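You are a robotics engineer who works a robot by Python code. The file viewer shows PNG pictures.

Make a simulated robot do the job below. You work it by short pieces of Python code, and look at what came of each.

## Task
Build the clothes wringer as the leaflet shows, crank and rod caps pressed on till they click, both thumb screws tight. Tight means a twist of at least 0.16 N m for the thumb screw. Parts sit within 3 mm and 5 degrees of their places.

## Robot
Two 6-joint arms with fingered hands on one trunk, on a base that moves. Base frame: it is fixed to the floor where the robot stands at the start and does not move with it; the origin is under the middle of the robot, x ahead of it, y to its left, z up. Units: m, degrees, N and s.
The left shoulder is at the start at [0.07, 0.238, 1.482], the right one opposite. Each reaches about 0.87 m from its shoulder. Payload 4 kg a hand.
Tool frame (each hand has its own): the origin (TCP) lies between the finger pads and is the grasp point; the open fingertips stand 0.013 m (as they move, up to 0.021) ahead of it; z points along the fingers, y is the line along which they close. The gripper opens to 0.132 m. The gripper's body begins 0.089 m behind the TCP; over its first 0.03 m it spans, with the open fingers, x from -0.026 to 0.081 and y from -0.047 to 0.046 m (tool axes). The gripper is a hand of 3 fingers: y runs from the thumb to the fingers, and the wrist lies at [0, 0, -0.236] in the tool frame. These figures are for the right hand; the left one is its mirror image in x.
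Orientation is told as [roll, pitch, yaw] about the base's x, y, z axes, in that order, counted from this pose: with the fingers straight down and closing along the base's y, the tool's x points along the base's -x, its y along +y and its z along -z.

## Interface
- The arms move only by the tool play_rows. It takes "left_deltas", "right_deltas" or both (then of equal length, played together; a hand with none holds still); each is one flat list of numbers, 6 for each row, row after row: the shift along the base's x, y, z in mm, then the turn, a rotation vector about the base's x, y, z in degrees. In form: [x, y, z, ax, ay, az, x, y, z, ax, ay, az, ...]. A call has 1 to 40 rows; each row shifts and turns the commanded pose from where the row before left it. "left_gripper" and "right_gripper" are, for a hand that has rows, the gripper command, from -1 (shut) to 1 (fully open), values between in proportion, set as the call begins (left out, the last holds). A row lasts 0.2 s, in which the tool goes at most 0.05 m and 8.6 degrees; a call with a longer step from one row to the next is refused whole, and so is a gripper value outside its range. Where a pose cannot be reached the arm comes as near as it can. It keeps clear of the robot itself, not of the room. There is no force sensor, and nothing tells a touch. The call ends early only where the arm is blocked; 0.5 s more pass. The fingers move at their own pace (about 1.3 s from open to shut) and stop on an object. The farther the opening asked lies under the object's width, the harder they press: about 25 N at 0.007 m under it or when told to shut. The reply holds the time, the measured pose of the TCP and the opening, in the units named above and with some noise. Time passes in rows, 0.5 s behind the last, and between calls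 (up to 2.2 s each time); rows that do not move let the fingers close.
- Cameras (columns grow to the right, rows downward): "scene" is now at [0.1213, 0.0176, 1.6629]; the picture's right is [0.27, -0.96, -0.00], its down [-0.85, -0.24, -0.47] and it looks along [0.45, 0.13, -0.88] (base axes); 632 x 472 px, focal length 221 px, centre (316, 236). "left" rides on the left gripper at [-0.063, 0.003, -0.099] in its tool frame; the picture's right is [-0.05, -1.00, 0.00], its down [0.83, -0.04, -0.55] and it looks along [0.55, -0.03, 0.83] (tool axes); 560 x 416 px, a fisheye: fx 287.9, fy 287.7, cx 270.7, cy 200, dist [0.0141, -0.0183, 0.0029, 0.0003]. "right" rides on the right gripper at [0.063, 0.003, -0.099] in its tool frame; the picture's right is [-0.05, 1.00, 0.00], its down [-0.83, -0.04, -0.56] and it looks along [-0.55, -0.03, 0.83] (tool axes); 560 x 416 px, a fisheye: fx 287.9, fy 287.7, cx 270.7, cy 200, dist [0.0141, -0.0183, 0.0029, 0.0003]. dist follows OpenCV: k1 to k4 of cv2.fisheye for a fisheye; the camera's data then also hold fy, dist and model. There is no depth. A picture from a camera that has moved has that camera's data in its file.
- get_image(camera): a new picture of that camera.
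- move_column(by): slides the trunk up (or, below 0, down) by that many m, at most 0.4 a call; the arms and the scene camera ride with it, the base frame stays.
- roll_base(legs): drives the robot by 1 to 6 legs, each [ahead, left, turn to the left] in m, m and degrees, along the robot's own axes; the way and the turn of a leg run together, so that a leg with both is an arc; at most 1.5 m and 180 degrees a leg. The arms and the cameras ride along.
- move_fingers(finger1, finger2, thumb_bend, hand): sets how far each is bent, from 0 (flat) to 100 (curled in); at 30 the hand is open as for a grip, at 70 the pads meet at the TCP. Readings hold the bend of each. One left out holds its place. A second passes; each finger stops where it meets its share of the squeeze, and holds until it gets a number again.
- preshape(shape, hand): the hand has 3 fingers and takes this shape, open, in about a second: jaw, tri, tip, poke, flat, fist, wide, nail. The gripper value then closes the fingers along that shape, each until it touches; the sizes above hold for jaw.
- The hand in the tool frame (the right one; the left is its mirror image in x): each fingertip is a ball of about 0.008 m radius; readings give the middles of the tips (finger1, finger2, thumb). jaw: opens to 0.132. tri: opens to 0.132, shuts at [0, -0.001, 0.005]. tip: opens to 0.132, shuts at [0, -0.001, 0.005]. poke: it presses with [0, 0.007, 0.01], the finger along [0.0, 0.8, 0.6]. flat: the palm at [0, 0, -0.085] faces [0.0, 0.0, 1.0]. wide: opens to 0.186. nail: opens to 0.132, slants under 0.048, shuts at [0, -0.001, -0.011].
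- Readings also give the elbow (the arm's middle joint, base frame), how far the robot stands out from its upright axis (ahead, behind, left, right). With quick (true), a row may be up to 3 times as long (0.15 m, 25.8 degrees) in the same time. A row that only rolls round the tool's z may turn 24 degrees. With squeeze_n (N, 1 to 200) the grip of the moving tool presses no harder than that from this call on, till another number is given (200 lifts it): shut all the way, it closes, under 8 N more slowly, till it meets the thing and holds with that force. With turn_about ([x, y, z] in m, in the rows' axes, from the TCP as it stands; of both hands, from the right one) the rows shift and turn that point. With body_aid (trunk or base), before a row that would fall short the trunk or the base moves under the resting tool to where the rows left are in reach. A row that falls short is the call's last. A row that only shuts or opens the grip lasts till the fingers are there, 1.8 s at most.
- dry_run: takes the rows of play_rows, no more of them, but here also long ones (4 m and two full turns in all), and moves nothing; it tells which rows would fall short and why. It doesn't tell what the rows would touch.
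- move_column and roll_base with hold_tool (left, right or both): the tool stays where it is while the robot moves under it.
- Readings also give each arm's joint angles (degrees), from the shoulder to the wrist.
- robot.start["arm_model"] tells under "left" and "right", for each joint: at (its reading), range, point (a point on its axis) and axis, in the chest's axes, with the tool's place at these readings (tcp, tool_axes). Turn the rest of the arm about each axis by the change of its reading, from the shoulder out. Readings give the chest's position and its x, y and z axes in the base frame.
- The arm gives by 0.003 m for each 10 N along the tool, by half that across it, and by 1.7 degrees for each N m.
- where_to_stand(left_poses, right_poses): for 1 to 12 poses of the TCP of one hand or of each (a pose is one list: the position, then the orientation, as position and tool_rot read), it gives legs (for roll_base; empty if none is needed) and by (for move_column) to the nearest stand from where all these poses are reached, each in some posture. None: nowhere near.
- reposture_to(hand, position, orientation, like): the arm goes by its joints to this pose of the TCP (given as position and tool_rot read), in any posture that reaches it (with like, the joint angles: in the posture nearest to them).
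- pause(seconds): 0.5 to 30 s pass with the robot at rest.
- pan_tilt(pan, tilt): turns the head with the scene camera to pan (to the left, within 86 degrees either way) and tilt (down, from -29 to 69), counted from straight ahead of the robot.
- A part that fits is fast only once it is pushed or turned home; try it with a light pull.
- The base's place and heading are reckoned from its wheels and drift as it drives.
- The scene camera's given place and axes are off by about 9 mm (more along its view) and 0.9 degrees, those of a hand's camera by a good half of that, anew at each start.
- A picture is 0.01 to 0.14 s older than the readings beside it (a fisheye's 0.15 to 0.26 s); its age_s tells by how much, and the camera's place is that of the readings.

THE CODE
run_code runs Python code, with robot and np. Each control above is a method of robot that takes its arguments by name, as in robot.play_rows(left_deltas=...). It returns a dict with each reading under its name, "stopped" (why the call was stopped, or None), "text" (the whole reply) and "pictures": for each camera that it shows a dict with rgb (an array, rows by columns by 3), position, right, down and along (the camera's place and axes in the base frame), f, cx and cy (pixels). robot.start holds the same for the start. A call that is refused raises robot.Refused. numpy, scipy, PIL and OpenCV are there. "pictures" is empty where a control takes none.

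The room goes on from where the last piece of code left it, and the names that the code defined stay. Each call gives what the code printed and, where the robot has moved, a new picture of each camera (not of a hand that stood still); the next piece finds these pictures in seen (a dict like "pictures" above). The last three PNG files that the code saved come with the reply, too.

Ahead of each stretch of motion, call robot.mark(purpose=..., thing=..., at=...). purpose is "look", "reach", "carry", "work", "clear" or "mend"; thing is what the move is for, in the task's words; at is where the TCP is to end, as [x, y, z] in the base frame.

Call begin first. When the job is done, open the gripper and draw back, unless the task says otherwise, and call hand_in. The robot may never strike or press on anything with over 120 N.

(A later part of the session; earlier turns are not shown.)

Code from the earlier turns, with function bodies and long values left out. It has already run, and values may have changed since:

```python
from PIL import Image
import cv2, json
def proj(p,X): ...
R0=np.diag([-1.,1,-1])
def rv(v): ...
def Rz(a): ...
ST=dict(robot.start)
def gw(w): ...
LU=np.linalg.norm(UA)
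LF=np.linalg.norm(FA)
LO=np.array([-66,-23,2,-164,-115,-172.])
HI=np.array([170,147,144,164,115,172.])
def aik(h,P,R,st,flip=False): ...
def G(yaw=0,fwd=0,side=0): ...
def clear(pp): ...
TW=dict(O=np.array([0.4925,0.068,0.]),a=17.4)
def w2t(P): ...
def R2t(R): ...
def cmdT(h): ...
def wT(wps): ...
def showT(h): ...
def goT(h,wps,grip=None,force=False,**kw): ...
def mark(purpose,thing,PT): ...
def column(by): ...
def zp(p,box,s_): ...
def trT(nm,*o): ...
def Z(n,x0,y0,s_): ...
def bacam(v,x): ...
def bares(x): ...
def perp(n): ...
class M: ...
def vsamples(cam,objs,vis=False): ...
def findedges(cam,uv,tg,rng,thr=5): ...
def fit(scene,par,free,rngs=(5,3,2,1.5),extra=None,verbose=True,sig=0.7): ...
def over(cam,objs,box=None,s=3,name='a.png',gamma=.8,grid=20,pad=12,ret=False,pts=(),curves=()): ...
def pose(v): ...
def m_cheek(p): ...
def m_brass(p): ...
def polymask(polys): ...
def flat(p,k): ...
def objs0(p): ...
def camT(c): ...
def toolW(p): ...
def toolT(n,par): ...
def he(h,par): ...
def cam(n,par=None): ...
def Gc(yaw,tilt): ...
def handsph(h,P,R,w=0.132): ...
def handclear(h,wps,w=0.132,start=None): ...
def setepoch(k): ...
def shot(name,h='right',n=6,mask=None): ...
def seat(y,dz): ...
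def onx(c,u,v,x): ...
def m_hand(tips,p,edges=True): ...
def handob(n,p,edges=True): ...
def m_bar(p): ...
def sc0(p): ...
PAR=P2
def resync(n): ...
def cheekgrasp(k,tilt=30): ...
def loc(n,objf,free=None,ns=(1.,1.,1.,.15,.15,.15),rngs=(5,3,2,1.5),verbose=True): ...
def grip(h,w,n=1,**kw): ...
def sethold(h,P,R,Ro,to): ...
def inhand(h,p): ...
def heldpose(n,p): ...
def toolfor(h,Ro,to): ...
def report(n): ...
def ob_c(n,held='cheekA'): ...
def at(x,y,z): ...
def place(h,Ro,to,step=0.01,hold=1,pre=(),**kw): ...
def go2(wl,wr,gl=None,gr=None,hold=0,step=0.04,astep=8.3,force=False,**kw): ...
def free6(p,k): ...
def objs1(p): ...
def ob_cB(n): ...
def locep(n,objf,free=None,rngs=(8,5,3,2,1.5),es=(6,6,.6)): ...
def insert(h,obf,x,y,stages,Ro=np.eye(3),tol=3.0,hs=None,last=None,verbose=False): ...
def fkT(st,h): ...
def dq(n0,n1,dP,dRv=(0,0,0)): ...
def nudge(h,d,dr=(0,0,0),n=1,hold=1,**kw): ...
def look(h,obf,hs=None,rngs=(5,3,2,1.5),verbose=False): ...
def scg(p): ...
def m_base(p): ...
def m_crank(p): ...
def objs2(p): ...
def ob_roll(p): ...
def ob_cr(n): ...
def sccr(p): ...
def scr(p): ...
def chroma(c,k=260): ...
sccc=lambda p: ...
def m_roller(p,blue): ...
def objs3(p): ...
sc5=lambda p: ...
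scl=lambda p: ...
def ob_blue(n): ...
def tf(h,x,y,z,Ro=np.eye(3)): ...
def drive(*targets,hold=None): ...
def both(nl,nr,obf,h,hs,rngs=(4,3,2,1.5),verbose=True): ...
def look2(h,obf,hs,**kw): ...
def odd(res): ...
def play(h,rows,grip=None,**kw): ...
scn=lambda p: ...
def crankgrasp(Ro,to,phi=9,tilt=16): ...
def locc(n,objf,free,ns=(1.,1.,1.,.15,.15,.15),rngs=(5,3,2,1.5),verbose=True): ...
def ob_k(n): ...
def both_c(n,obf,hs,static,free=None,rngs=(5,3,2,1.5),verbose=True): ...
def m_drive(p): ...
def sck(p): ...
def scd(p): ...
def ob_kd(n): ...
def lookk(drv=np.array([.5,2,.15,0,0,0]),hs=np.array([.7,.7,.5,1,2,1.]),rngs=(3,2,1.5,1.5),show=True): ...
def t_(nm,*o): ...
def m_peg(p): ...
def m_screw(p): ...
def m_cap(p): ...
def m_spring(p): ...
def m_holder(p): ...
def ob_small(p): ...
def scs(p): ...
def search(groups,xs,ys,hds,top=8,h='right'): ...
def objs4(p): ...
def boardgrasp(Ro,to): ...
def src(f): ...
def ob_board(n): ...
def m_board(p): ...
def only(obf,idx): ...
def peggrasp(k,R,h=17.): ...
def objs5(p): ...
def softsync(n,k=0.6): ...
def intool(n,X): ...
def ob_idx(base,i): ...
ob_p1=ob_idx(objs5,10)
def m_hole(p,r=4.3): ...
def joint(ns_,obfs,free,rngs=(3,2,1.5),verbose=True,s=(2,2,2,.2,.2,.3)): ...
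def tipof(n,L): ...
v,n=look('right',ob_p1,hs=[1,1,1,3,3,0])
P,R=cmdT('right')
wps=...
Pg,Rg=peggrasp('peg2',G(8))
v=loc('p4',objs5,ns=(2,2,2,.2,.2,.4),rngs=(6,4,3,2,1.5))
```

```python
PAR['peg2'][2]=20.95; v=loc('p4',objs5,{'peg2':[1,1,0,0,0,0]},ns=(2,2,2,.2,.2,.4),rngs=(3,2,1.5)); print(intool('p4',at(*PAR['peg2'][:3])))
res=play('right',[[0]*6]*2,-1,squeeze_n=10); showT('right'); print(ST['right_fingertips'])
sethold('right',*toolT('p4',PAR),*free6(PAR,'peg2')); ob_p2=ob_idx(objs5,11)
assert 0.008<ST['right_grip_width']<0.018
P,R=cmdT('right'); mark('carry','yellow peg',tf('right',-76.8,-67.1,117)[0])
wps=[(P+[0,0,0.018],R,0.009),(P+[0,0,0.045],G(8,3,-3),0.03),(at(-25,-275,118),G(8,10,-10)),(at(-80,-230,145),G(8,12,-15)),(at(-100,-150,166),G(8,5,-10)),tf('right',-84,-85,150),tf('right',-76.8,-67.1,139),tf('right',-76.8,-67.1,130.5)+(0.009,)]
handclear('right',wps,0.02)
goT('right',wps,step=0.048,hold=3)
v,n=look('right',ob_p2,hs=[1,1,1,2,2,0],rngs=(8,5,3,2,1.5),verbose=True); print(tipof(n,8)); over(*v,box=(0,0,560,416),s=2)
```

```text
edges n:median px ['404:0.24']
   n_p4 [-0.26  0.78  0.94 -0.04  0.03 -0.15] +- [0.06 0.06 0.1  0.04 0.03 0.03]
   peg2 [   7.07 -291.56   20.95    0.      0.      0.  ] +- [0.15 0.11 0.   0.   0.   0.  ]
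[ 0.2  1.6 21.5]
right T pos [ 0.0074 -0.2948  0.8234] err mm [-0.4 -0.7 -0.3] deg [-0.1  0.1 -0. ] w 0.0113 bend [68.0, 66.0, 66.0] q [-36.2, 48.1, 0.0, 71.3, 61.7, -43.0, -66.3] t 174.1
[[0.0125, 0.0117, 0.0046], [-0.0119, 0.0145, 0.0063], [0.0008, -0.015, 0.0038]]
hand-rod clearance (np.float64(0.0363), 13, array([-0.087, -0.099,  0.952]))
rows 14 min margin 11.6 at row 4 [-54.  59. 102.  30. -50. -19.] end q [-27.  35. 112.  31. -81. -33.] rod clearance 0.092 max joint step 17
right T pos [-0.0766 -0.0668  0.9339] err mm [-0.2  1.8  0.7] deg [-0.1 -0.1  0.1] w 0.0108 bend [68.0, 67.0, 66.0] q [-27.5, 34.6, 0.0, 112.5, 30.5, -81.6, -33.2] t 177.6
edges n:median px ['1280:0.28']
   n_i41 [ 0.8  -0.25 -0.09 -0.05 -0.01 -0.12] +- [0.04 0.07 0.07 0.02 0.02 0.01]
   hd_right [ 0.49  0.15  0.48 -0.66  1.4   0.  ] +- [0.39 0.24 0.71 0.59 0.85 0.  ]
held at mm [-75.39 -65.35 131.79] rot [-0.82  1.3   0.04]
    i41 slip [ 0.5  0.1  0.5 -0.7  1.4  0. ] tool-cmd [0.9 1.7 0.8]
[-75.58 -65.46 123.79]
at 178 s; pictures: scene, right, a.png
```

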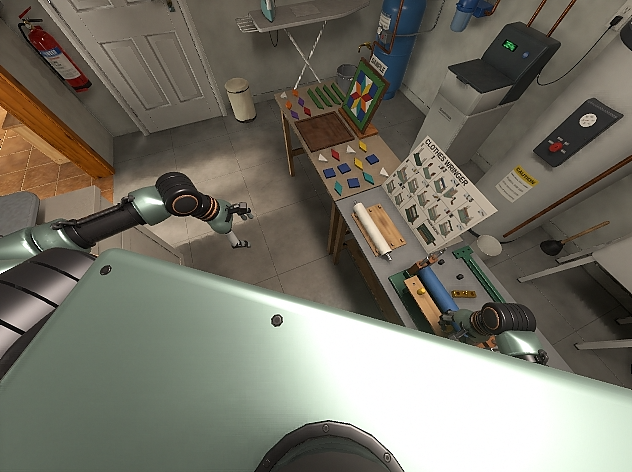

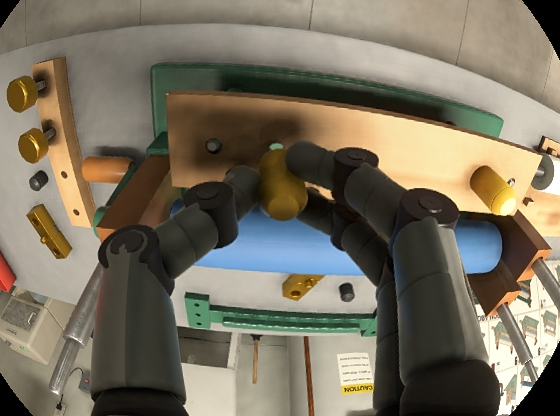

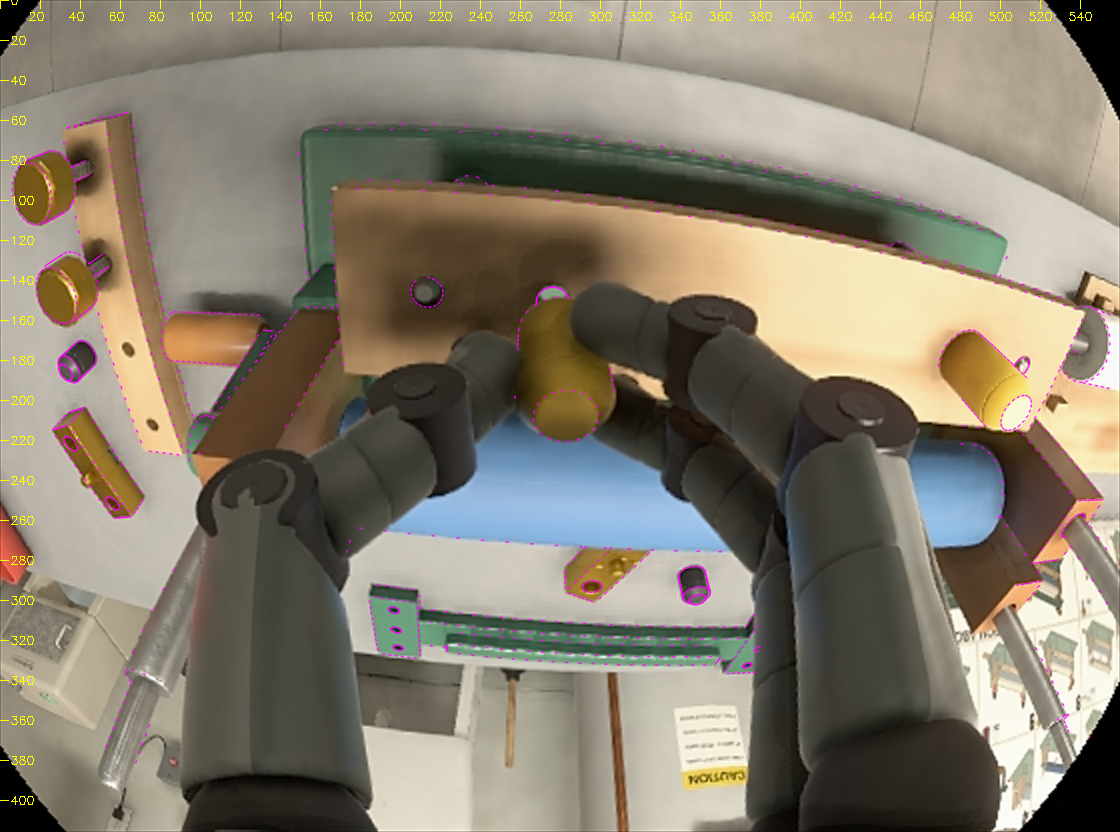

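```python
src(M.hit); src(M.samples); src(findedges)
m=m_peg(PAR); print(m.e, m.sol)
```

```text
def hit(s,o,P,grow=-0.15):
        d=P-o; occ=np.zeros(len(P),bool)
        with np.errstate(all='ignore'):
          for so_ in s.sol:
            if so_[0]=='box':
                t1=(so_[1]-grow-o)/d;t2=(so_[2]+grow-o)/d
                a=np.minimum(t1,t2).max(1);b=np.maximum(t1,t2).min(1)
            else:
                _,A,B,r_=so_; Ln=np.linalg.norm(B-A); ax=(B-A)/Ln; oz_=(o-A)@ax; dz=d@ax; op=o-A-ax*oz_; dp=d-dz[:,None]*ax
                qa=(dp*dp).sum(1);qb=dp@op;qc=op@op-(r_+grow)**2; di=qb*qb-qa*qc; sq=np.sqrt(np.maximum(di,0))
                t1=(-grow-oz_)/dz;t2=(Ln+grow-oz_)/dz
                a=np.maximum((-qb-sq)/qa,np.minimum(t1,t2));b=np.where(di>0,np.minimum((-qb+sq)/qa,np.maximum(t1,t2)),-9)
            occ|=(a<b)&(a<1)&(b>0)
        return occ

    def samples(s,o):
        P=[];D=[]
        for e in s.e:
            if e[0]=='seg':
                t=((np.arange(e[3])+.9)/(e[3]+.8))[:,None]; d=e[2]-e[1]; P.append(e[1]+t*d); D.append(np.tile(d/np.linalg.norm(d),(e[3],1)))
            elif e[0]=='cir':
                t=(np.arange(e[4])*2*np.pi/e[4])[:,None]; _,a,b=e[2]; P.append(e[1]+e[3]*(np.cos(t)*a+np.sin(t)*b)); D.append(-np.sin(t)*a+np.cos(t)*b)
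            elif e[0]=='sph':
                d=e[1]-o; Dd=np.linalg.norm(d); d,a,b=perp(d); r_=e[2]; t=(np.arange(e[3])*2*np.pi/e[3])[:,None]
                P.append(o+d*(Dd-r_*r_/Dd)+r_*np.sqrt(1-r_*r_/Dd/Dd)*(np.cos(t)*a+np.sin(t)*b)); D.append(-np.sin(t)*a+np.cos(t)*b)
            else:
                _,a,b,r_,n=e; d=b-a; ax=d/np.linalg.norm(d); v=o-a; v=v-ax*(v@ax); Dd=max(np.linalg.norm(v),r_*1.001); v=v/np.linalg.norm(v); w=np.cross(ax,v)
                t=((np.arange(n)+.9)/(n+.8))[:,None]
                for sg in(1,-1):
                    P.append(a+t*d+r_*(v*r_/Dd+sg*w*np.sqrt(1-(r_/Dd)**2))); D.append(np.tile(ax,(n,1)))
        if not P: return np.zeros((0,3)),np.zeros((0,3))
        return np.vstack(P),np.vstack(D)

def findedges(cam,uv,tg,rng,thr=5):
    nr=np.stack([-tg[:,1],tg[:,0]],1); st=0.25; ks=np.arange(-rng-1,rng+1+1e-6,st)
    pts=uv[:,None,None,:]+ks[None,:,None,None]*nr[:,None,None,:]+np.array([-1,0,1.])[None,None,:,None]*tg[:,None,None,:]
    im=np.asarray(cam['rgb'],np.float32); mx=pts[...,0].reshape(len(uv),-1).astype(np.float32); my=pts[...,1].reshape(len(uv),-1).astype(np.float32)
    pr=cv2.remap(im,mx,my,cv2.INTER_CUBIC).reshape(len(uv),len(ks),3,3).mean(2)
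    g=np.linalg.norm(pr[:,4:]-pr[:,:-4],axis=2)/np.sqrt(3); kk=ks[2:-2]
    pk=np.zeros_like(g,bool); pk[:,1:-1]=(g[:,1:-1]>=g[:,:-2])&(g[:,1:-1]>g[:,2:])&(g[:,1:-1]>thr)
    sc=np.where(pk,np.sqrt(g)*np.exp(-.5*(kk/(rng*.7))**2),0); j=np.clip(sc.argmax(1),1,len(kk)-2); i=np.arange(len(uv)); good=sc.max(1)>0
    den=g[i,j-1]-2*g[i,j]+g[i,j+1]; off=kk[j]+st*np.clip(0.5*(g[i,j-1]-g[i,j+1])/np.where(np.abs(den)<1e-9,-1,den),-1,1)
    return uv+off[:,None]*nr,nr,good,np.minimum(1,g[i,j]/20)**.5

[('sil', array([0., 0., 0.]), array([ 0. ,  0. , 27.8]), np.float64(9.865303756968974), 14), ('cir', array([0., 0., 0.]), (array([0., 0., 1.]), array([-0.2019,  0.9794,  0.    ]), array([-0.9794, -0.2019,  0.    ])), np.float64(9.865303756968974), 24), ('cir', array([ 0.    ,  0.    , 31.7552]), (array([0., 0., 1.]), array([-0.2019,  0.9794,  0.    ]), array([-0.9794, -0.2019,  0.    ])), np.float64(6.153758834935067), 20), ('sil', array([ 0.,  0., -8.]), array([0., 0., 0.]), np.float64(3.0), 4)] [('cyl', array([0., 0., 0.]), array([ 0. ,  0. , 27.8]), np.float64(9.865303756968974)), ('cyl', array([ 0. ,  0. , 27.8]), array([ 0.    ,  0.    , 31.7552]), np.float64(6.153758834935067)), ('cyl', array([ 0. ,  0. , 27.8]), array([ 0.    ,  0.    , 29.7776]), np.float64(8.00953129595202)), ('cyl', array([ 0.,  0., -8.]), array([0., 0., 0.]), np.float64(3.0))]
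at 178 s; pictures: none, as the robot has not moved
```

```python
over(*v,box=(190,110,350,240),s=7,gamma=.6)
P_,uv,tg,ok,ids=vsamples(*v,True); print(ok[ids==11].astype(int)); print(np.round(uv[ids==11][28:52],1))
```

```text
[1 1 1 1 0 0 0 0 0 0 0 0 0 1 0 0 0 0 0 0 0 0 0 1 1 1 1 1 0 0 0 0 0 1 1 1 1 1 1 1 0 0 0 0 0 0 0 0 0 0 0 0 1 1 1 1 1 1 1 1 1 1 1 1 1 1 1 1 1 1 1 1 0 0
 0 0 0 0 0 0]
[[300.6 165. ]
 [299.6 160.3]
 [297.1 156. ]
 [293.4 152.4]
 [288.7 149.7]
 [283.3 148.3]
 [277.7 148.2]
 [272.1 149.4]
 [267.2 151.9]
 [263.2 155.4]
 [260.3 159.6]
 [258.9 164.3]
 [258.9 169.1]
 [260.3 173.6]
 [263.  177.7]
 [266.7 180.9]
 [271.3 183.2]
 [276.3 184.4]
 [281.6 184.5]
 [286.7 183.4]
 [291.4 181.3]
 [295.4 178.2]
 [298.4 174.2]
 [300.2 169.8]]
at 178 s; pictures: a.png
```

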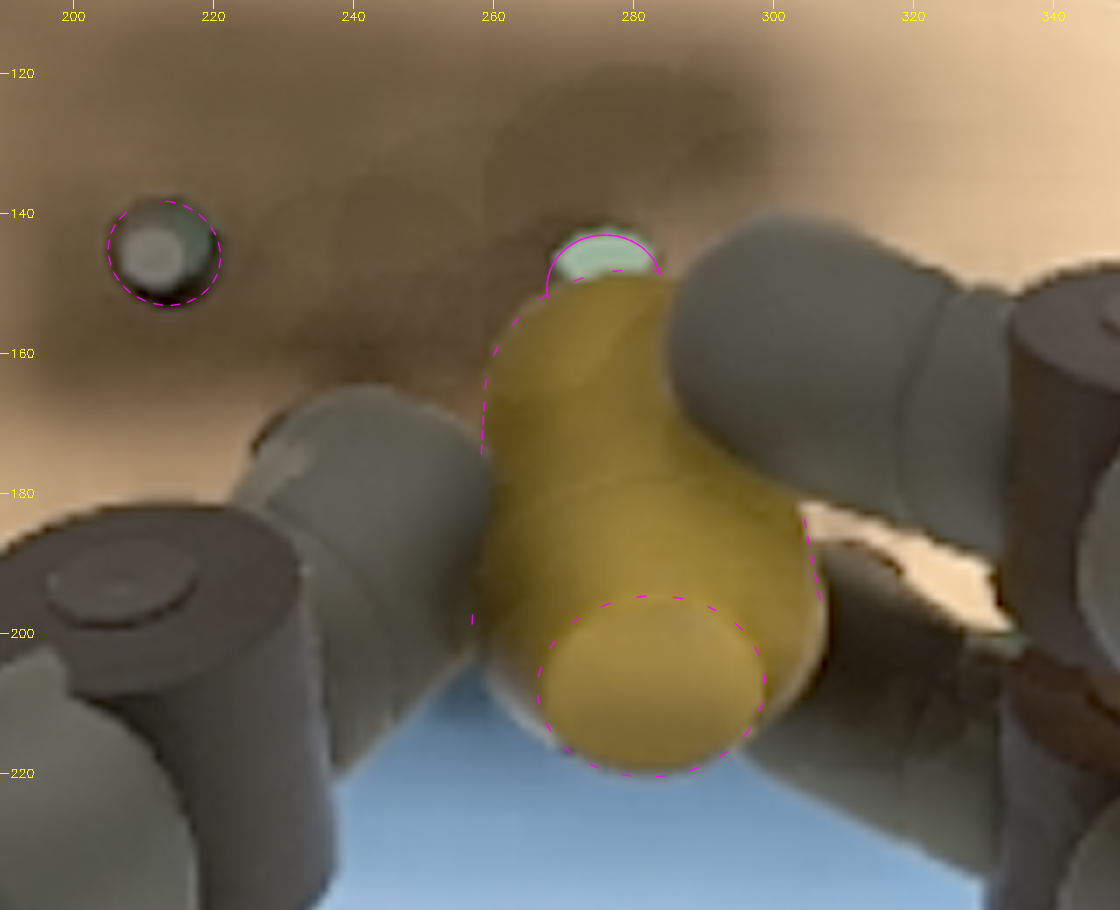

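```python
v=loc(n,ob_p2(n),{'brd':[.7,.7,0,0,0,.3],'hd_right':[.3,.3,.3,.7,.7,0]},rngs=(3,2,1.5)); report(n)
def holes():
    Ro,to=free6(PAR,'brd'); return [(to+Ro@np.array([0,s*PAR['board'][4],PAR['board'][2]])/1000-at(0,0,0))*1000 for s in(1,-1)]
H=holes()[1]; print(H,tipof(n,8)); d=H-tipof(n,8)
nudge('right',(0.7*d[0],0.7*d[1],-5.0),n=1,hold=2)
v,n=look('right',ob_p2,hs=[.2,.2,.2,.5,.5,0]); print(tipof(n,8)); over(*v,box=(190,110,350,240),s=7,gamma=.6)
```

```text
edges n:median px ['1284:0.27']
   n_i41 [ 0.67 -0.16 -0.11 -0.06 -0.02 -0.12] +- [0.05 0.09 0.07 0.02 0.02 0.02]
   brd [-77.     0.43 107.21   0.05   0.03   0.03] +- [0.07 0.12 0.   0.   0.   0.04]
   hd_right [ 0.49  0.16  0.47 -0.68  1.47  0.  ] +- [0.2  0.17 0.26 0.4  0.48 0.  ]
held at mm [-75.52 -65.25 131.76] rot [-0.85  1.35  0.03]
[-76.9578 -66.8632 116.607 ] [-75.71 -65.37 123.76]
right T pos [-0.0778 -0.0666  0.9288] err mm [-0.5  3.   0.6] deg [-0.1 -0.1  0.1] w 0.0107 bend [68.0, 67.0, 66.0] q [-27.5, 33.8, 0.0, 111.5, 29.9, -81.0, -33.9] t 178.3
held at mm [-76.01 -65.88 126.53] rot [-0.89  1.32  0.  ]
    i42 slip [-0.1 -0.  -0.  -0.  -0.   0. ] tool-cmd [1.2 2.2 0.6]
[-76.19 -66.01 118.54]
at 178 s; pictures: scene, right, a.png
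```

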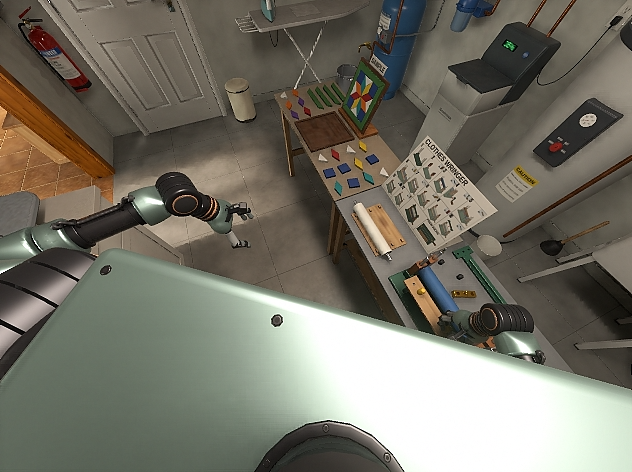

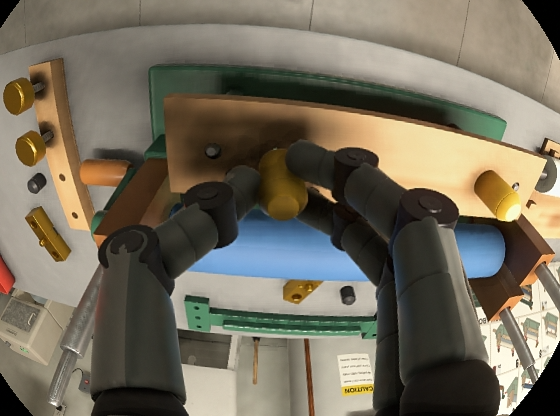

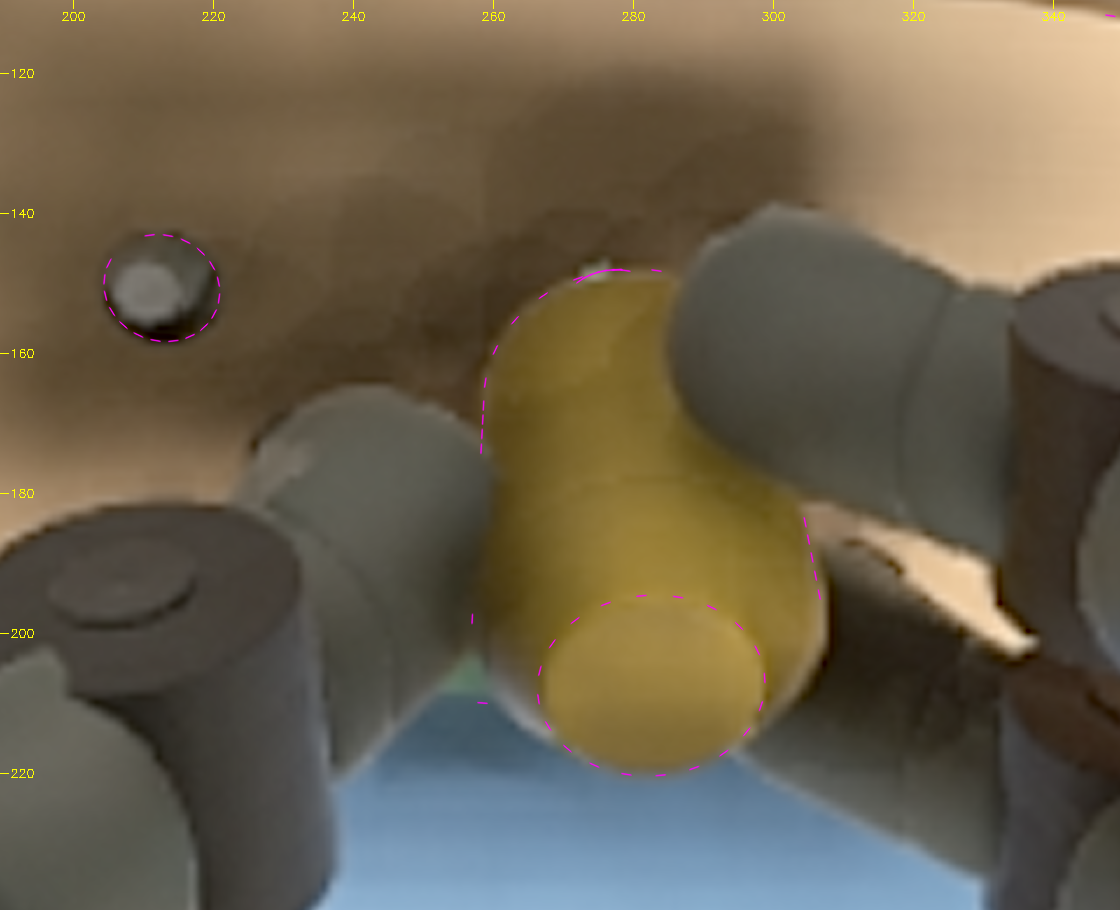

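```python
nudge('right',(-0.9,-0.75,-0.5),n=1,hold=2)
v,n=look('right',ob_p2,hs=[.2,.2,.2,.5,.5,0]); print(tipof(n,8)); over(*v,box=(190,110,350,240),s=7,gamma=.6)
```

```text
right T pos [-0.0776 -0.0686  0.9291] err mm [0.5 1.9 1.4] deg [-0.1 -0.1  0.1] w 0.0107 bend [68.0, 67.0, 66.0] q [-27.7, 34.0, 0.0, 111.6, 30.0, -80.7, -33.8] t 179.1
held at mm [-76.61 -67.47 126.29] rot [-1.04  1.4   0.02]
    i43 slip [-0.  -0.   0.  -0.2  0.1  0. ] tool-cmd [1.5 1.4 0.8]
[-76.8  -67.62 118.29]
at 179 s; pictures: scene, a.png
```

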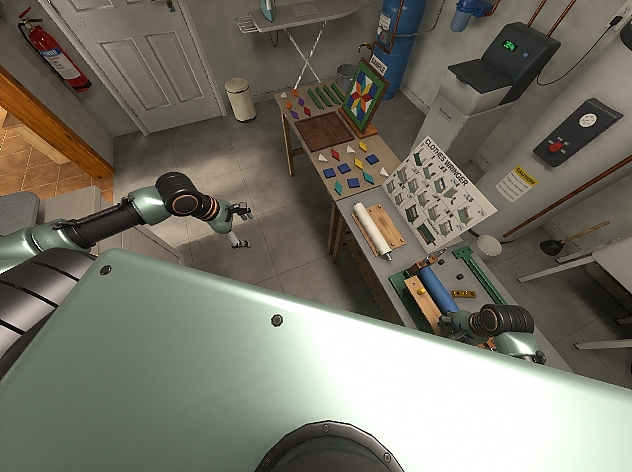

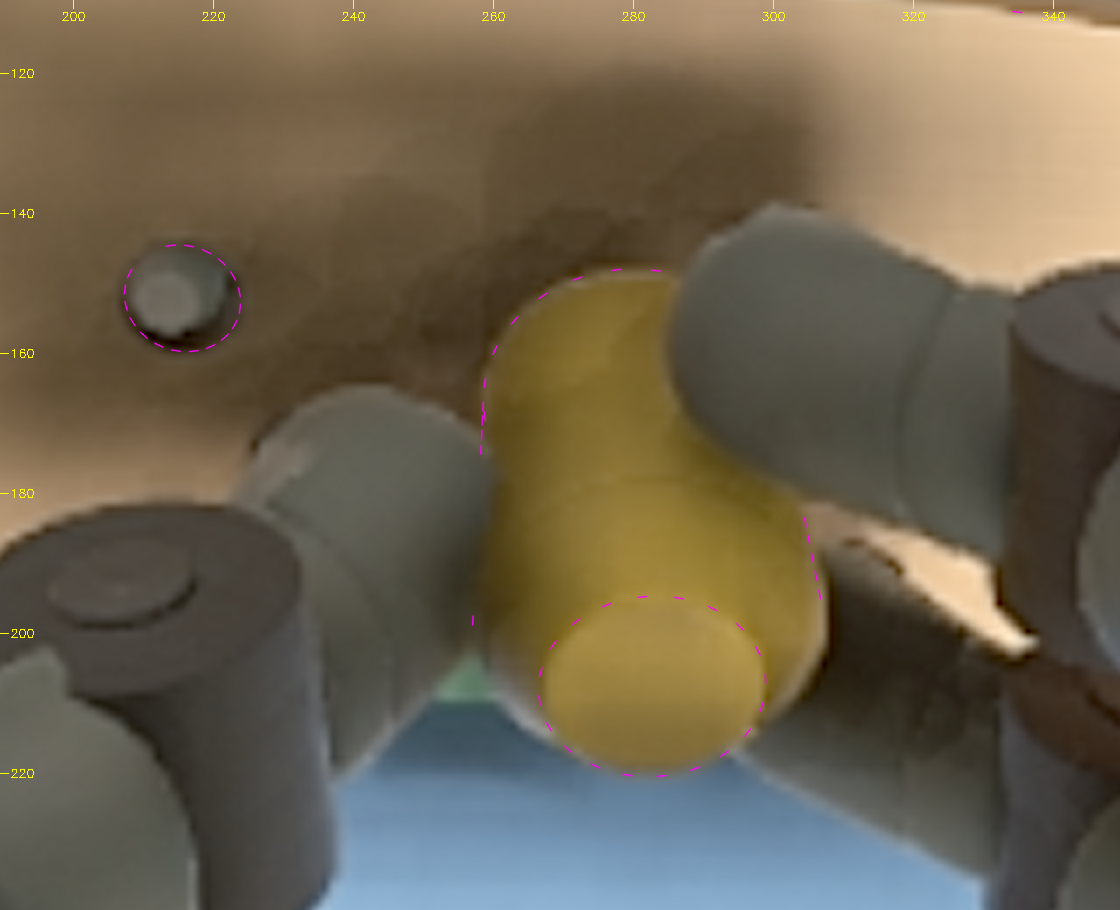

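```python
def steps(h,ds,hold=1,**kw):
    rows=[list(Rz(TW['a'])@np.array(d[:3],float))+list(Rz(TW['a'])@np.array(d[3:] if len(d)>3 else (0,0,0),float)) for d in ds]
    res=play(h,rows+[[0]*6]*hold,**kw); showT(h); return res
steps('right',[(-0.25,0.1,-1.5),(0,0,-1.5),(0,0,-1.6)])
v,n=look('right',ob_p2,hs=[1,1,1,3,3,0]); print(tipof(n,8))
```

```text
right T pos [-0.078  -0.0693  0.9234] err mm [0.4 1.  0.3] deg [-0.1 -0.1  0.1] w 0.0107 bend [68.0, 67.0, 66.0] q [-27.5, 33.0, 0.0, 110.6, 29.3, -80.3, -34.6] t 180.0
held at mm [-77.6  -67.58 121.44] rot [-1.76  1.98  0.02]
    i44 slip [-0.1 -0.1  0.  -0.7  0.6  0. ] tool-cmd [0.9 1.3 0.6]
[-77.87 -67.82 113.45]
at 180 s; pictures: scene, right
```

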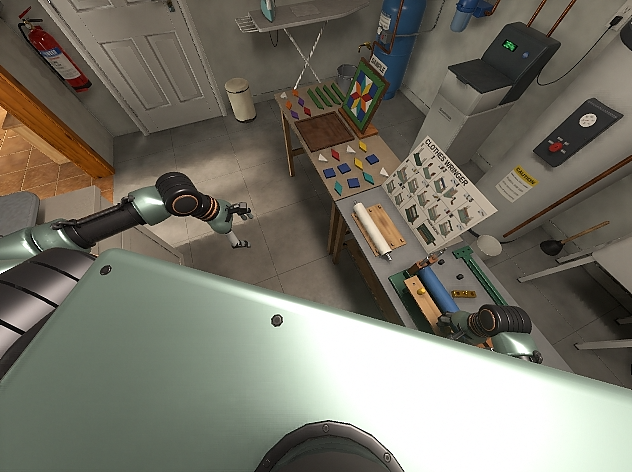

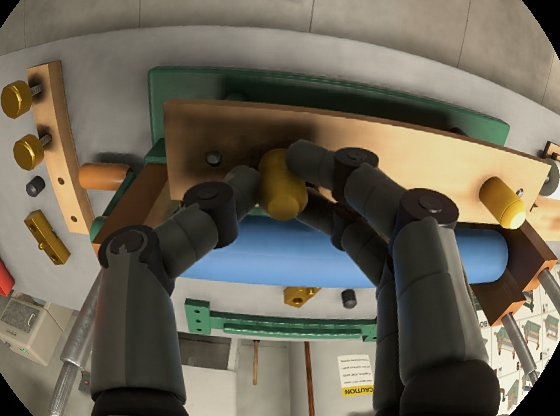

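```python
steps('right',[(0.3,0.3,-3),(0,0,-2.8)])
v,n=look('right',ob_p2,hs=[1,1,1,3,3,0]); print(tipof(n,8))
```

```text
right T pos [-0.0771 -0.0697  0.9186] err mm [1.  0.4 1.3] deg [-0.1 -0.2  0.1] w 0.0108 bend [68.0, 67.0, 66.0] q [-27.3, 32.6, 0.0, 109.7, 28.9, -79.8, -35.2] t 180.7
held at mm [-76.53 -67.82 116.73] rot [-1.77  1.82 -0.02]
    i45 slip [-0.   0.   0.1  0.1 -0.2  0. ] tool-cmd [1.7 0.8 1.6]
[-76.78 -68.06 108.74]
at 181 s; pictures: scene, right
```

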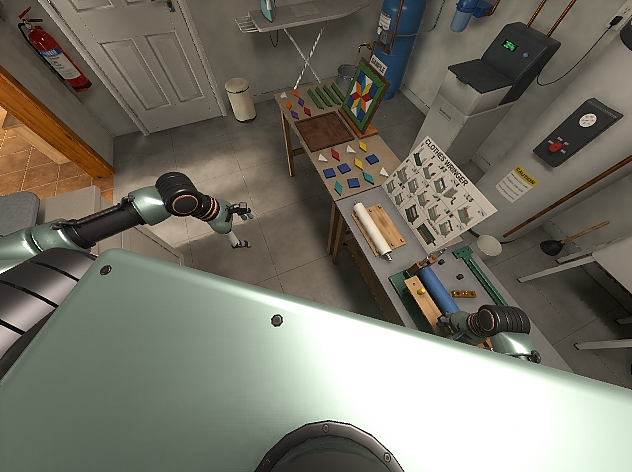

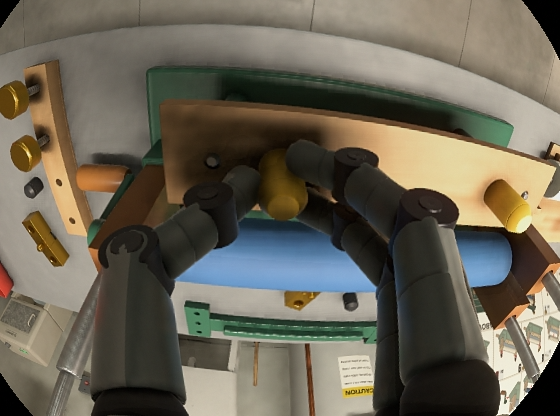

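```python
PAR['peg2']=np.array([-76.8,-67.5,116.7,0,0,0])
print(ST['stands out'],LO,HI,LU,LF)
def aikv(h,P,R,st):
    q,m,pp=aik(h,P,R,st)
    if q is None: return m
    m=min((q[:5]-LO[:5]).min(),(HI[:5]-q[:5]).min(),q[2]-22,80-q[1],abs(q[4])-10)
    return min(m,clear(pp)*300)
V=G(0)
GR={'R':[at(0,-150,180),at(28,-150,265),at(-28,-150,265),at(0,-150,320)],'L':[at(0,150,180),at(28,150,265),at(-28,150,265),at(0,150,320)],
'bR':[at(112,-370,22),at(112,-370,60)],'bL':[at(137,-3,22),at(137,-3,60)],'s1':[at(-97,-451,30),at(-97,-451,60)],'s2':[at(-70,-498,30),at(-70,-498,60)],
'bar':[at(256,-3,20),at(256,-3,60),at(0,0,225),at(0,0,270)],'c1':[at(142,144,18)],'c2':[at(173,60,18)],'c3':[at(189,-214,18)],'c4':[at(26,-353,18)],'sc':[at(-45,-293,62),at(-96,-293,62),at(-96,-293,110)]}
out=[]
for x in np.arange(-0.76,-0.45,0.04):
  for y in np.arange(-0.4,0.45,0.05):
    for hd in range(-10,91,10):
        r_={k:max(min(aikv('right',P,V,(x,y,hd,z)) for P in Ps) for z in ((1.492,) if k in'RL' else (1.492,1.42,1.34,1.26))) for k,Ps in GR.items()}
        out.append((x,y,hd,r_))
def top(keys,n=6):
    print(keys)
    for o in sorted(out,key=lambda o:-min(o[3][k] for k in keys))[:n]: print('  ',round(o[0],2),round(o[1],2),o[2],{k:int(v) for k,v in o[3].items()})
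top(['R','L']); top(['R','L','s1','s2']); top(['R','bR','s1','s2','c3','c4','sc']); top(['L','bL','bar','c1','c2']); top(['L','bL','bar','c1','c2','sc']); top(['L','s1']); top(list(GR))
```

```text
[0.435, 0.251, 0.617, 0.481] [ -66.   -5.    2. -164. -115. -172.] [170. 147. 144. 164. 115. 172.] 0.32140317359976395 0.3164253466459348
['R', 'L']
   -0.72 0.1 40 {'R': 11, 'L': 10, 'bR': -53, 'bL': -27, 's1': -1, 's2': -19, 'bar': -84, 'c1': -41, 'c2': -47, 'c3': -62, 'c4': -14, 'sc': 1}
   -0.68 0.1 30 {'R': 15, 'L': 8, 'bR': -41, 'bL': -22, 's1': 9, 's2': -3, 'bar': -79, 'c1': -40, 'c2': -44, 'c3': -52, 'c4': -1, 'sc': 17}
   -0.68 0.2 20 {'R': 7, 'L': 6, 'bR': -70, 'bL': -36, 's1': -13, 's2': -38, 'bar': -93, 'c1': -46, 'c2': -55, 'c3': -76, 'c4': -32, 'sc': 8}
   -0.68 0.05 40 {'R': 7, 'L': 6, 'bR': -25, 'bL': -10, 's1': -1, 's2': -2, 'bar': -67, 'c1': -30, 'c2': -33, 'c3': -38, 'c4': 11, 'sc': 6}
   -0.68 -0.0 40 {'R': 20, 'L': 6, 'bR': -16, 'bL': -14, 's1': 16, 's2': 2, 'bar': -70, 'c1': -40, 'c2': -39, 'c3': -35, 'c4': 11, 'sc': 18}
   -0.68 0.15 30 {'R': 20, 'L': 6, 'bR': -52, 'bL': -20, 's1': 0, 's2': -20, 'bar': -77, 'c1': -33, 'c2': -40, 'c3': -58, 'c4': -13, 'sc': 4}
['R', 'L', 's1', 's2']
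   -0.6 -0.15 50 {'R': 15, 'L': 5, 'bR': 9, 'bL': 1, 's1': 17, 's2': 20, 'bar': -38, 'c1': -26, 'c2': -16, 'c3': 18, 'c4': 28, 'sc': 26}
   -0.64 -0.05 40 {'R': 16, 'L': 5, 'bR': 17, 'bL': -2, 's1': 17, 's2': 15, 'bar': -57, 'c1': -34, 'c2': -29, 'c3': -14, 'c4': 22, 'sc': 28}
   -0.52 -0.25 60 {'R': 13, 'L': 3, 'bR': 27, 'bL': 3, 's1': 5, 's2': 3, 'bar': -26, 'c1': -12, 'c2': 6, 'c3': 31, 'c4': 37, 'sc': 20}
   -0.64 0.05 30 {'R': 12, 'L': 2, 'bR': -14, 'bL': -7, 's1': 18, 's2': 8, 'bar': -63, 'c1': -31, 'c2': -31, 'c3': -30, 'c4': 20, 'sc': 21}
   -0.68 -0.0 40 {'R': 20, 'L': 6, 'bR': -16, 'bL': -14, 's1': 16, 's2': 2, 'bar': -70, 'c1': -40, 'c2': -39, 'c3': -35, 'c4': 11, 'sc': 18}
   -0.64 -0.0 40 {'R': 10, 'L': 4, 'bR': 1, 'bL': 7, 's1': 11, 's2': 2, 'bar': -51, 'c1': -22, 'c2': -21, 'c3': -16, 'c4': 19, 'sc': 22}
['R', 'bR', 's1', 's2', 'c3', 'c4', 'sc']
   -0.48 -0.0 30 {'R': 16, 'L': -21, 'bR': 29, 'bL': 12, 's1': 19, 's2': 26, 'bar': -28, 'c1': 0, 'c2': 9, 'c3': 17, 'c4': 32, 'sc': 20}
   -0.6 -0.4 70 {'R': 12, 'L': -47, 'bR': 23, 'bL': -22, 's1': 18, 's2': 13, 'bar': -67, 'c1': -73, 'c2': -55, 'c3': 14, 'c4': 30, 'sc': 31}
   -0.52 -0.0 30 {'R': 12, 'L': -14, 'bR': 21, 'bL': 11, 's1': 27, 's2': 19, 'bar': -28, 'c1': 1, 'c2': 10, 'c3': 13, 'c4': 33, 'sc': 28}
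   -0.6 -0.25 60 {'R': 14, 'L': -9, 'bR': 21, 'bL': 3, 's1': 12, 's2': 11, 'bar': -44, 'c1': -39, 'c2': -25, 'c3': 24, 'c4': 28, 'sc': 26}
   -0.56 -0.4 70 {'R': 10, 'L': -38, 'bR': 20, 'bL': -7, 's1': 15, 's2': 10, 'bar': -51, 'c1': -61, 'c2': -41, 'c3': 29, 'c4': 40, 'sc': 31}
   -0.6 -0.3 60 {'R': 10, 'L': -27, 'bR': 24, 'bL': -7, 's1': 18, 's2': 15, 'bar': -55, 'c1': -55, 'c2': -40, 'c3': 21, 'c4': 31, 'sc': 31}
['L', 'bL', 'bar', 'c1', 'c2']
   -0.48 -0.3 80 {'R': -33, 'L': 3, 'bR': 11, 'bL': 13, 's1': -5, 's2': -7, 'bar': -1, 'c1': -1, 'c2': 11, 'c3': 24, 'c4': 15, 'sc': 3}
   -0.48 -0.2 70 {'R': -40, 'L': -2, 'bR': 14, 'bL': 13, 's1': -6, 's2': -6, 'bar': -1, 'c1': 12, 'c2': 11, 'c3': 25, 'c4': 16, 'sc': -2}
   -0.52 -0.3 80 {'R': -30, 'L': 6, 'bR': 17, 'bL': 13, 's1': -4, 's2': -6, 'bar': -3, 'c1': 4, 'c2': 0, 'c3': 25, 'c4': 18, 'sc': 2}
   -0.52 -0.2 70 {'R': -34, 'L': 0, 'bR': 20, 'bL': 14, 's1': -5, 's2': -4, 'bar': -5, 'c1': 6, 'c2': 12, 'c3': 27, 'c4': 20, 'sc': -2}
   -0.52 -0.05 50 {'R': -25, 'L': -5, 'bR': 13, 'bL': 16, 's1': 3, 's2': 9, 'bar': -5, 'c1': 10, 'c2': 13, 'c3': 23, 'c4': 30, 'sc': 0}
   -0.56 -0.2 70 {'R': -28, 'L': 3, 'bR': 4, 'bL': 8, 's1': -3, 's2': -1, 'bar': -6, 'c1': 11, 'c2': 0, 'c3': 14, 'c4': 24, 'sc': -2}
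['L', 'bL', 'bar', 'c1', 'c2', 'sc']
   -0.48 -0.3 80 {'R': -33, 'L': 3, 'bR': 11, 'bL': 13, 's1': -5, 's2': -7, 'bar': -1, 'c1': -1, 'c2': 11, 'c3': 24, 'c4': 15, 'sc': 3}
   -0.48 -0.2 70 {'R': -40, 'L': -2, 'bR': 14, 'bL': 13, 's1': -6, 's2': -6, 'bar': -1, 'c1': 12, 'c2': 11, 'c3': 25, 'c4': 16, 'sc': -2}
   -0.52 -0.3 80 {'R': -30, 'L': 6, 'bR': 17, 'bL': 13, 's1': -4, 's2': -6, 'bar': -3, 'c1': 4, 'c2': 0, 'c3': 25, 'c4': 18, 'sc': 2}
   -0.52 -0.2 70 {'R': -34, 'L': 0, 'bR': 20, 'bL': 14, 's1': -5, 's2': -4, 'bar': -5, 'c1': 6, 'c2': 12, 'c3': 27, 'c4': 20, 'sc': -2}
   -0.52 -0.05 50 {'R': -25, 'L': -5, 'bR': 13, 'bL': 16, 's1': 3, 's2': 9, 'bar': -5, 'c1': 10, 'c2': 13, 'c3': 23, 'c4': 30, 'sc': 0}
   -0.56 -0.2 70 {'R': -28, 'L': 3, 'bR': 4, 'bL': 8, 's1': -3, 's2': -1, 'bar': -6, 'c1': 11, 'c2': 0, 'c3': 14, 'c4': 24, 'sc': -2}
['L', 's1']
   -0.68 -0.15 70 {'R': -16, 'L': 12, 'bR': -2, 'bL': 1, 's1': 11, 's2': -3, 'bar': -53, 'c1': -28, 'c2': -25, 'c3': -13, 'c4': 9, 'sc': -3}
   -0.68 0.1 30 {'R': 15, 'L': 8, 'bR': -41, 'bL': -22, 's1': 9, 's2': -3, 'bar': -79, 'c1': -40, 'c2': -44, 'c3': -52, 'c4': -1, 'sc': 17}
   -0.68 -0.05 50 {'R': -8, 'L': 9, 'bR': -5, 'bL': -6, 's1': 8, 's2': -1, 'bar': -61, 'c1': -33, 'c2': -31, 'c3': -24, 'c4': 15, 'sc': 17}
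   -0.64 -0.15 60 {'R': -10, 'L': 8, 'bR': 3, 'bL': 6, 's1': 11, 's2': 12, 'bar': -44, 'c1': -25, 'c2': -18, 'c3': 5, 'c4': 23, 'sc': 10}
   -0.6 -0.2 60 {'R': -5, 'L': 8, 'bR': 18, 'bL': -2, 's1': 8, 's2': 9, 'bar': -34, 'c1': -23, 'c2': -13, 'c3': 22, 'c4': 25, 'sc': 16}
   -0.64 -0.1 50 {'R': -1, 'L': 8, 'bR': 7, 'bL': 10, 's1': 23, 's2': 3, 'bar': -49, 'c1': -28, 'c2': -22, 'c3': -4, 'c4': 26, 'sc': 20}
['R', 'L', 'bR', 'bL', 's1', 's2', 'bar', 'c1', 'c2', 'c3', 'c4', 'sc']
   -0.48 0.25 20 {'R': -11, 'L': -9, 'bR': -8, 'bL': 23, 's1': 5, 's2': -4, 'bar': -2, 'c1': 5, 'c2': 19, 'c3': 1, 'c4': 15, 'sc': 17}
   -0.48 0.2 20 {'R': -8, 'L': -8, 'bR': 15, 'bL': 22, 's1': 5, 's2': 0, 'bar': -14, 'c1': 6, 'c2': 17, 'c3': 0, 'c4': 19, 'sc': 18}
   -0.52 0.15 30 {'R': -14, 'L': -8, 'bR': 4, 'bL': 20, 's1': 15, 's2': 1, 'bar': -1, 'c1': 3, 'c2': 24, 'c3': 4, 'c4': 11, 'sc': 13}
   -0.56 0.05 40 {'R': -14, 'L': -4, 'bR': 11, 'bL': 13, 's1': 7, 's2': 13, 'bar': -10, 'c1': 7, 'c2': 19, 'c3': 10, 'c4': 25, 'sc': 8}
   -0.52 -0.2 60 {'R': -10, 'L': 1, 'bR': 23, 'bL': 14, 's1': 1, 's2': 0, 'bar': -16, 'c1': 9, 'c2': 1, 'c3': 25, 'c4': 32, 'sc': 11}
   -0.52 -0.0 40 {'R': -13, 'L': -5, 'bR': 17, 'bL': 20, 's1': 13, 's2': 14, 'bar': -16, 'c1': 8, 'c2': 21, 'c3': 19, 'c4': 23, 'sc': 8}
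at 181 s; pictures: none, as the robot has not moved
```

```python
def camT(p):
    c=dict(p); c['position']=w2t(np.array(p['position'])); Rm=Rz(-TW['a'])
    for k in('right','down','along'): c[k]=Rm@np.array(p[k])
    return c
def floorview(c,x0=-2.0,x1=0.6,y0=-1.5,y1=1.5,res=0.004,z=0.):
    xs=np.arange(x1,x0,-res); ys=np.arange(y1,y0,-res); X=np.stack(np.meshgrid(xs,ys,indexing='ij')+[np.full((len(xs),len(ys)),z)] if isinstance(np.meshgrid(xs,ys),list) else list(np.meshgrid(xs,ys,indexing='ij'))+[np.full((len(xs),len(ys)),z)],-1)
    uv=proj(c,X); front=((X-c['position'])@np.array(c['along']))>0.02
    im=cv2.remap(np.asarray(c['rgb'],np.uint8),uv[...,0].astype(np.float32),uv[...,1].astype(np.float32),cv2.INTER_LINEAR); im[~front]=0
    for g in np.arange(-2,2,0.25):
        i=int((x1-g)/res); j=int((y1-g)/res)
        if 0<=i<len(xs): im[i,::4]=(255,255,0); cv2.putText(im,'x%.2f'%g,(2,i-2),0,.4,(255,255,0),1)
        if 0<=j<len(ys): im[::4,j]=(255,255,0); cv2.putText(im,'%.2f'%g,(j+2,12),0,.4,(255,255,0),1)
    return im
ims=[]
for nm in('scene','left'):
    c=camT(robot.get_image(camera=nm)['pictures'][nm]); ims.append(floorview(c))
Image.fromarray(np.hstack(ims)).save('a.png')
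c=camT(robot.start['pictures']['scene']); Image.fromarray(np.hstack([floorview(c),floorview(camT(robot.get_image(camera='right')['pictures']['right']))])).save('b.png'); print(w2t([0,0,0]),TW)
```

```text
[-0.4903  0.0809  0.    ] {'O': array([0.4933, 0.0603, 0.    ]), 'a': np.float64(16.345543417096994)}
at 181 s; pictures: a.png, b.png
```

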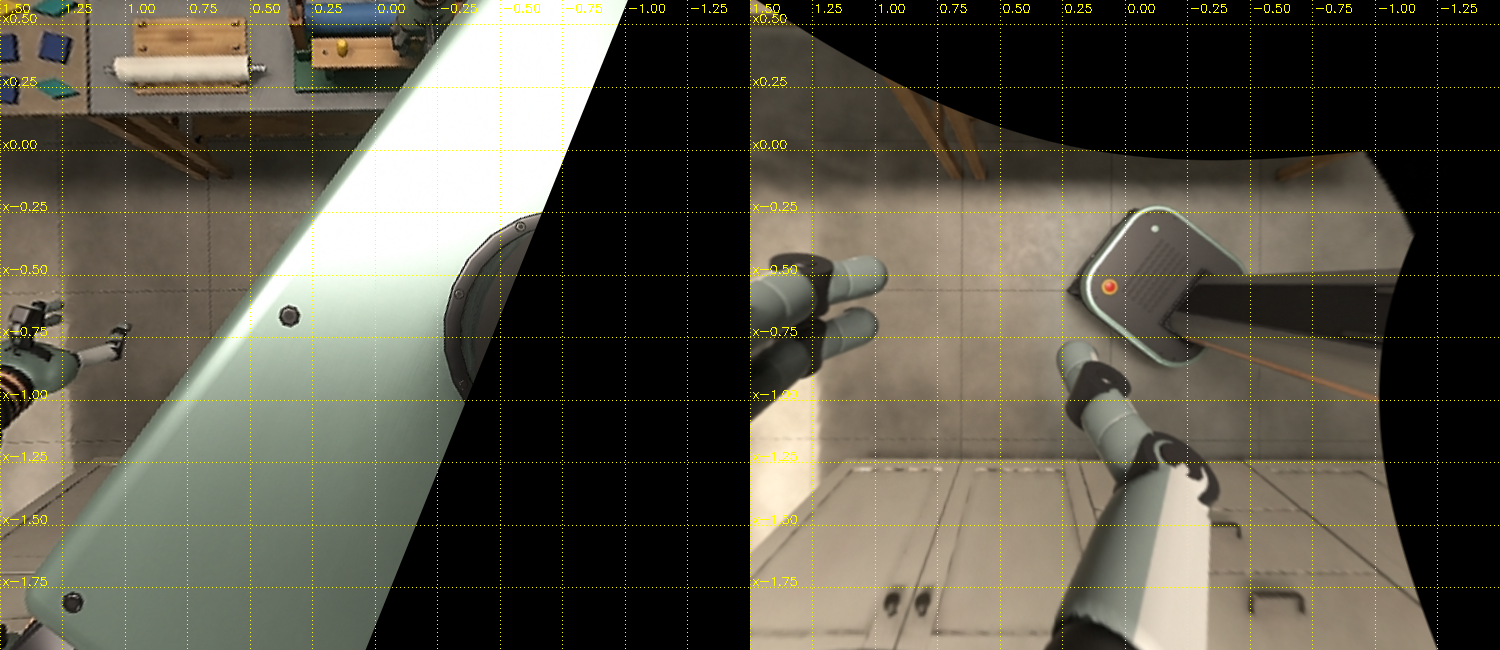

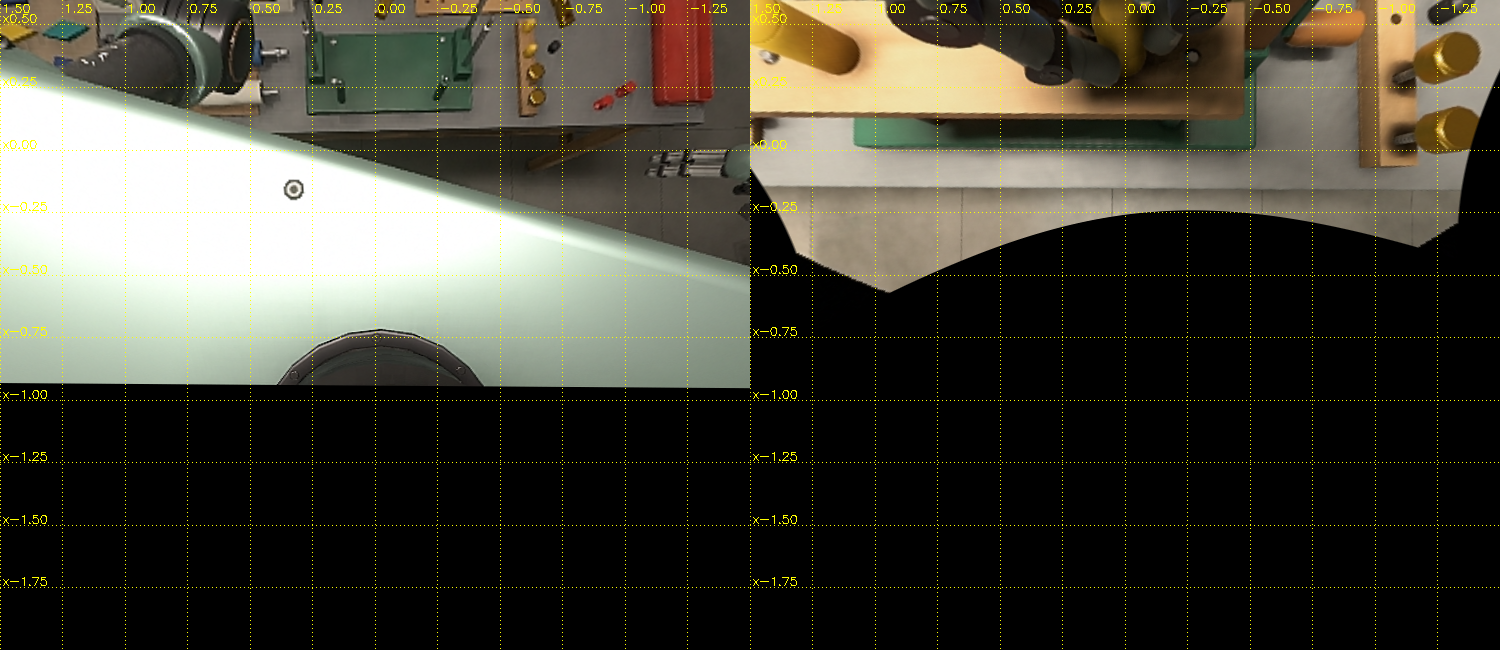

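```python
def Gr(side,fwd): return rv([0,-fwd,0])@rv([side,0,0])@Rz(90)@R0
out2=[]
for x in np.arange(-0.72,-0.45,0.03):
  for y in np.arange(-0.25,0.45,0.05):
    for hd in range(20,81,10):
      for side in(0,10,20):
        st=(x,y,hd,1.492)
        pk=max((min(aikv('right',at(-62,398,z),Gr(side,f),st) for z in(36,100)),f) for f in(-10,0,10,20))
        if pk[0]<5: continue
        pl=min(max(aikv('right',at(0,0,z),Gr(side,f),st) for f in fs) for z,fs in((150,(0,10)),(220,(0,10,20)),(275,(0,10,20,30))))
        out2.append((round(min(pk[0],pl),1),round(x,2),round(y,2),hd,side,pk[1],round(pk[0]),round(pl)))
for s in(0,10,20): print(*sorted([o for o in out2 if o[4]==s],reverse=True)[:8],sep='\n'); print()
```

```text
(np.float64(10.8), np.float64(-0.72), np.float64(0.35), 40, 0, 20, 15, 11)
(np.float64(9.9), np.float64(-0.69), np.float64(0.4), 30, 0, 10, 10, 17)
(np.float64(9.3), np.float64(-0.66), np.float64(0.4), 30, 0, 10, 9, 15)
(np.float64(5.4), np.float64(-0.63), np.float64(0.35), 30, 0, 0, 5, 11)
(np.float64(5.2), np.float64(-0.63), np.float64(0.4), 30, 0, 0, 10, 5)
(np.float64(2.9), np.float64(-0.69), np.float64(0.3), 40, 0, 20, 9, 3)
(np.float64(2.2), np.float64(-0.72), np.float64(0.4), 40, 0, 20, 19, 2)
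(np.float64(-1.3), np.float64(-0.72), np.float64(0.4), 50, 0, 20, 29, -1)

(np.float64(13.2), np.float64(-0.66), np.float64(0.4), 30, 10, 10, 13, 15)
(np.float64(11.8), np.float64(-0.72), np.float64(0.3), 40, 10, 20, 14, 12)
(np.float64(8.5), np.float64(-0.66), np.float64(0.35), 30, 10, 10, 8, 16)
(np.float64(8.0), np.float64(-0.69), np.float64(0.35), 30, 10, 20, 8, 18)
(np.float64(7.0), np.float64(-0.63), np.float64(0.35), 30, 10, 0, 9, 7)
(np.float64(5.4), np.float64(-0.69), np.float64(0.25), 40, 10, 20, 8, 5)
(np.float64(4.6), np.float64(-0.63), np.float64(0.4), 30, 10, 0, 14, 5)
(np.float64(4.1), np.float64(-0.72), np.float64(0.35), 40, 10, 20, 18, 4)

(np.float64(12.1), np.float64(-0.66), np.float64(0.35), 30, 20, 10, 12, 16)
(np.float64(8.4), np.float64(-0.63), np.float64(0.4), 30, 20, 0, 17, 8)
(np.float64(7.9), np.float64(-0.63), np.float64(0.3), 30, 20, 0, 8, 11)
(np.float64(7.8), np.float64(-0.63), np.float64(0.35), 30, 20, 0, 12, 8)
(np.float64(7.6), np.float64(-0.57), np.float64(0.4), 20, 20, -10, 8, 15)
(np.float64(7.6), np.float64(-0.66), np.float64(0.3), 30, 20, 10, 8, 19)
(np.float64(7.4), np.float64(-0.6), np.float64(0.4), 20, 20, 0, 7, 22)
(np.float64(7.2), np.float64(-0.69), np.float64(0.3), 30, 20, 20, 7, 15)
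at 181 s; pictures: none, as the robot has not moved
```

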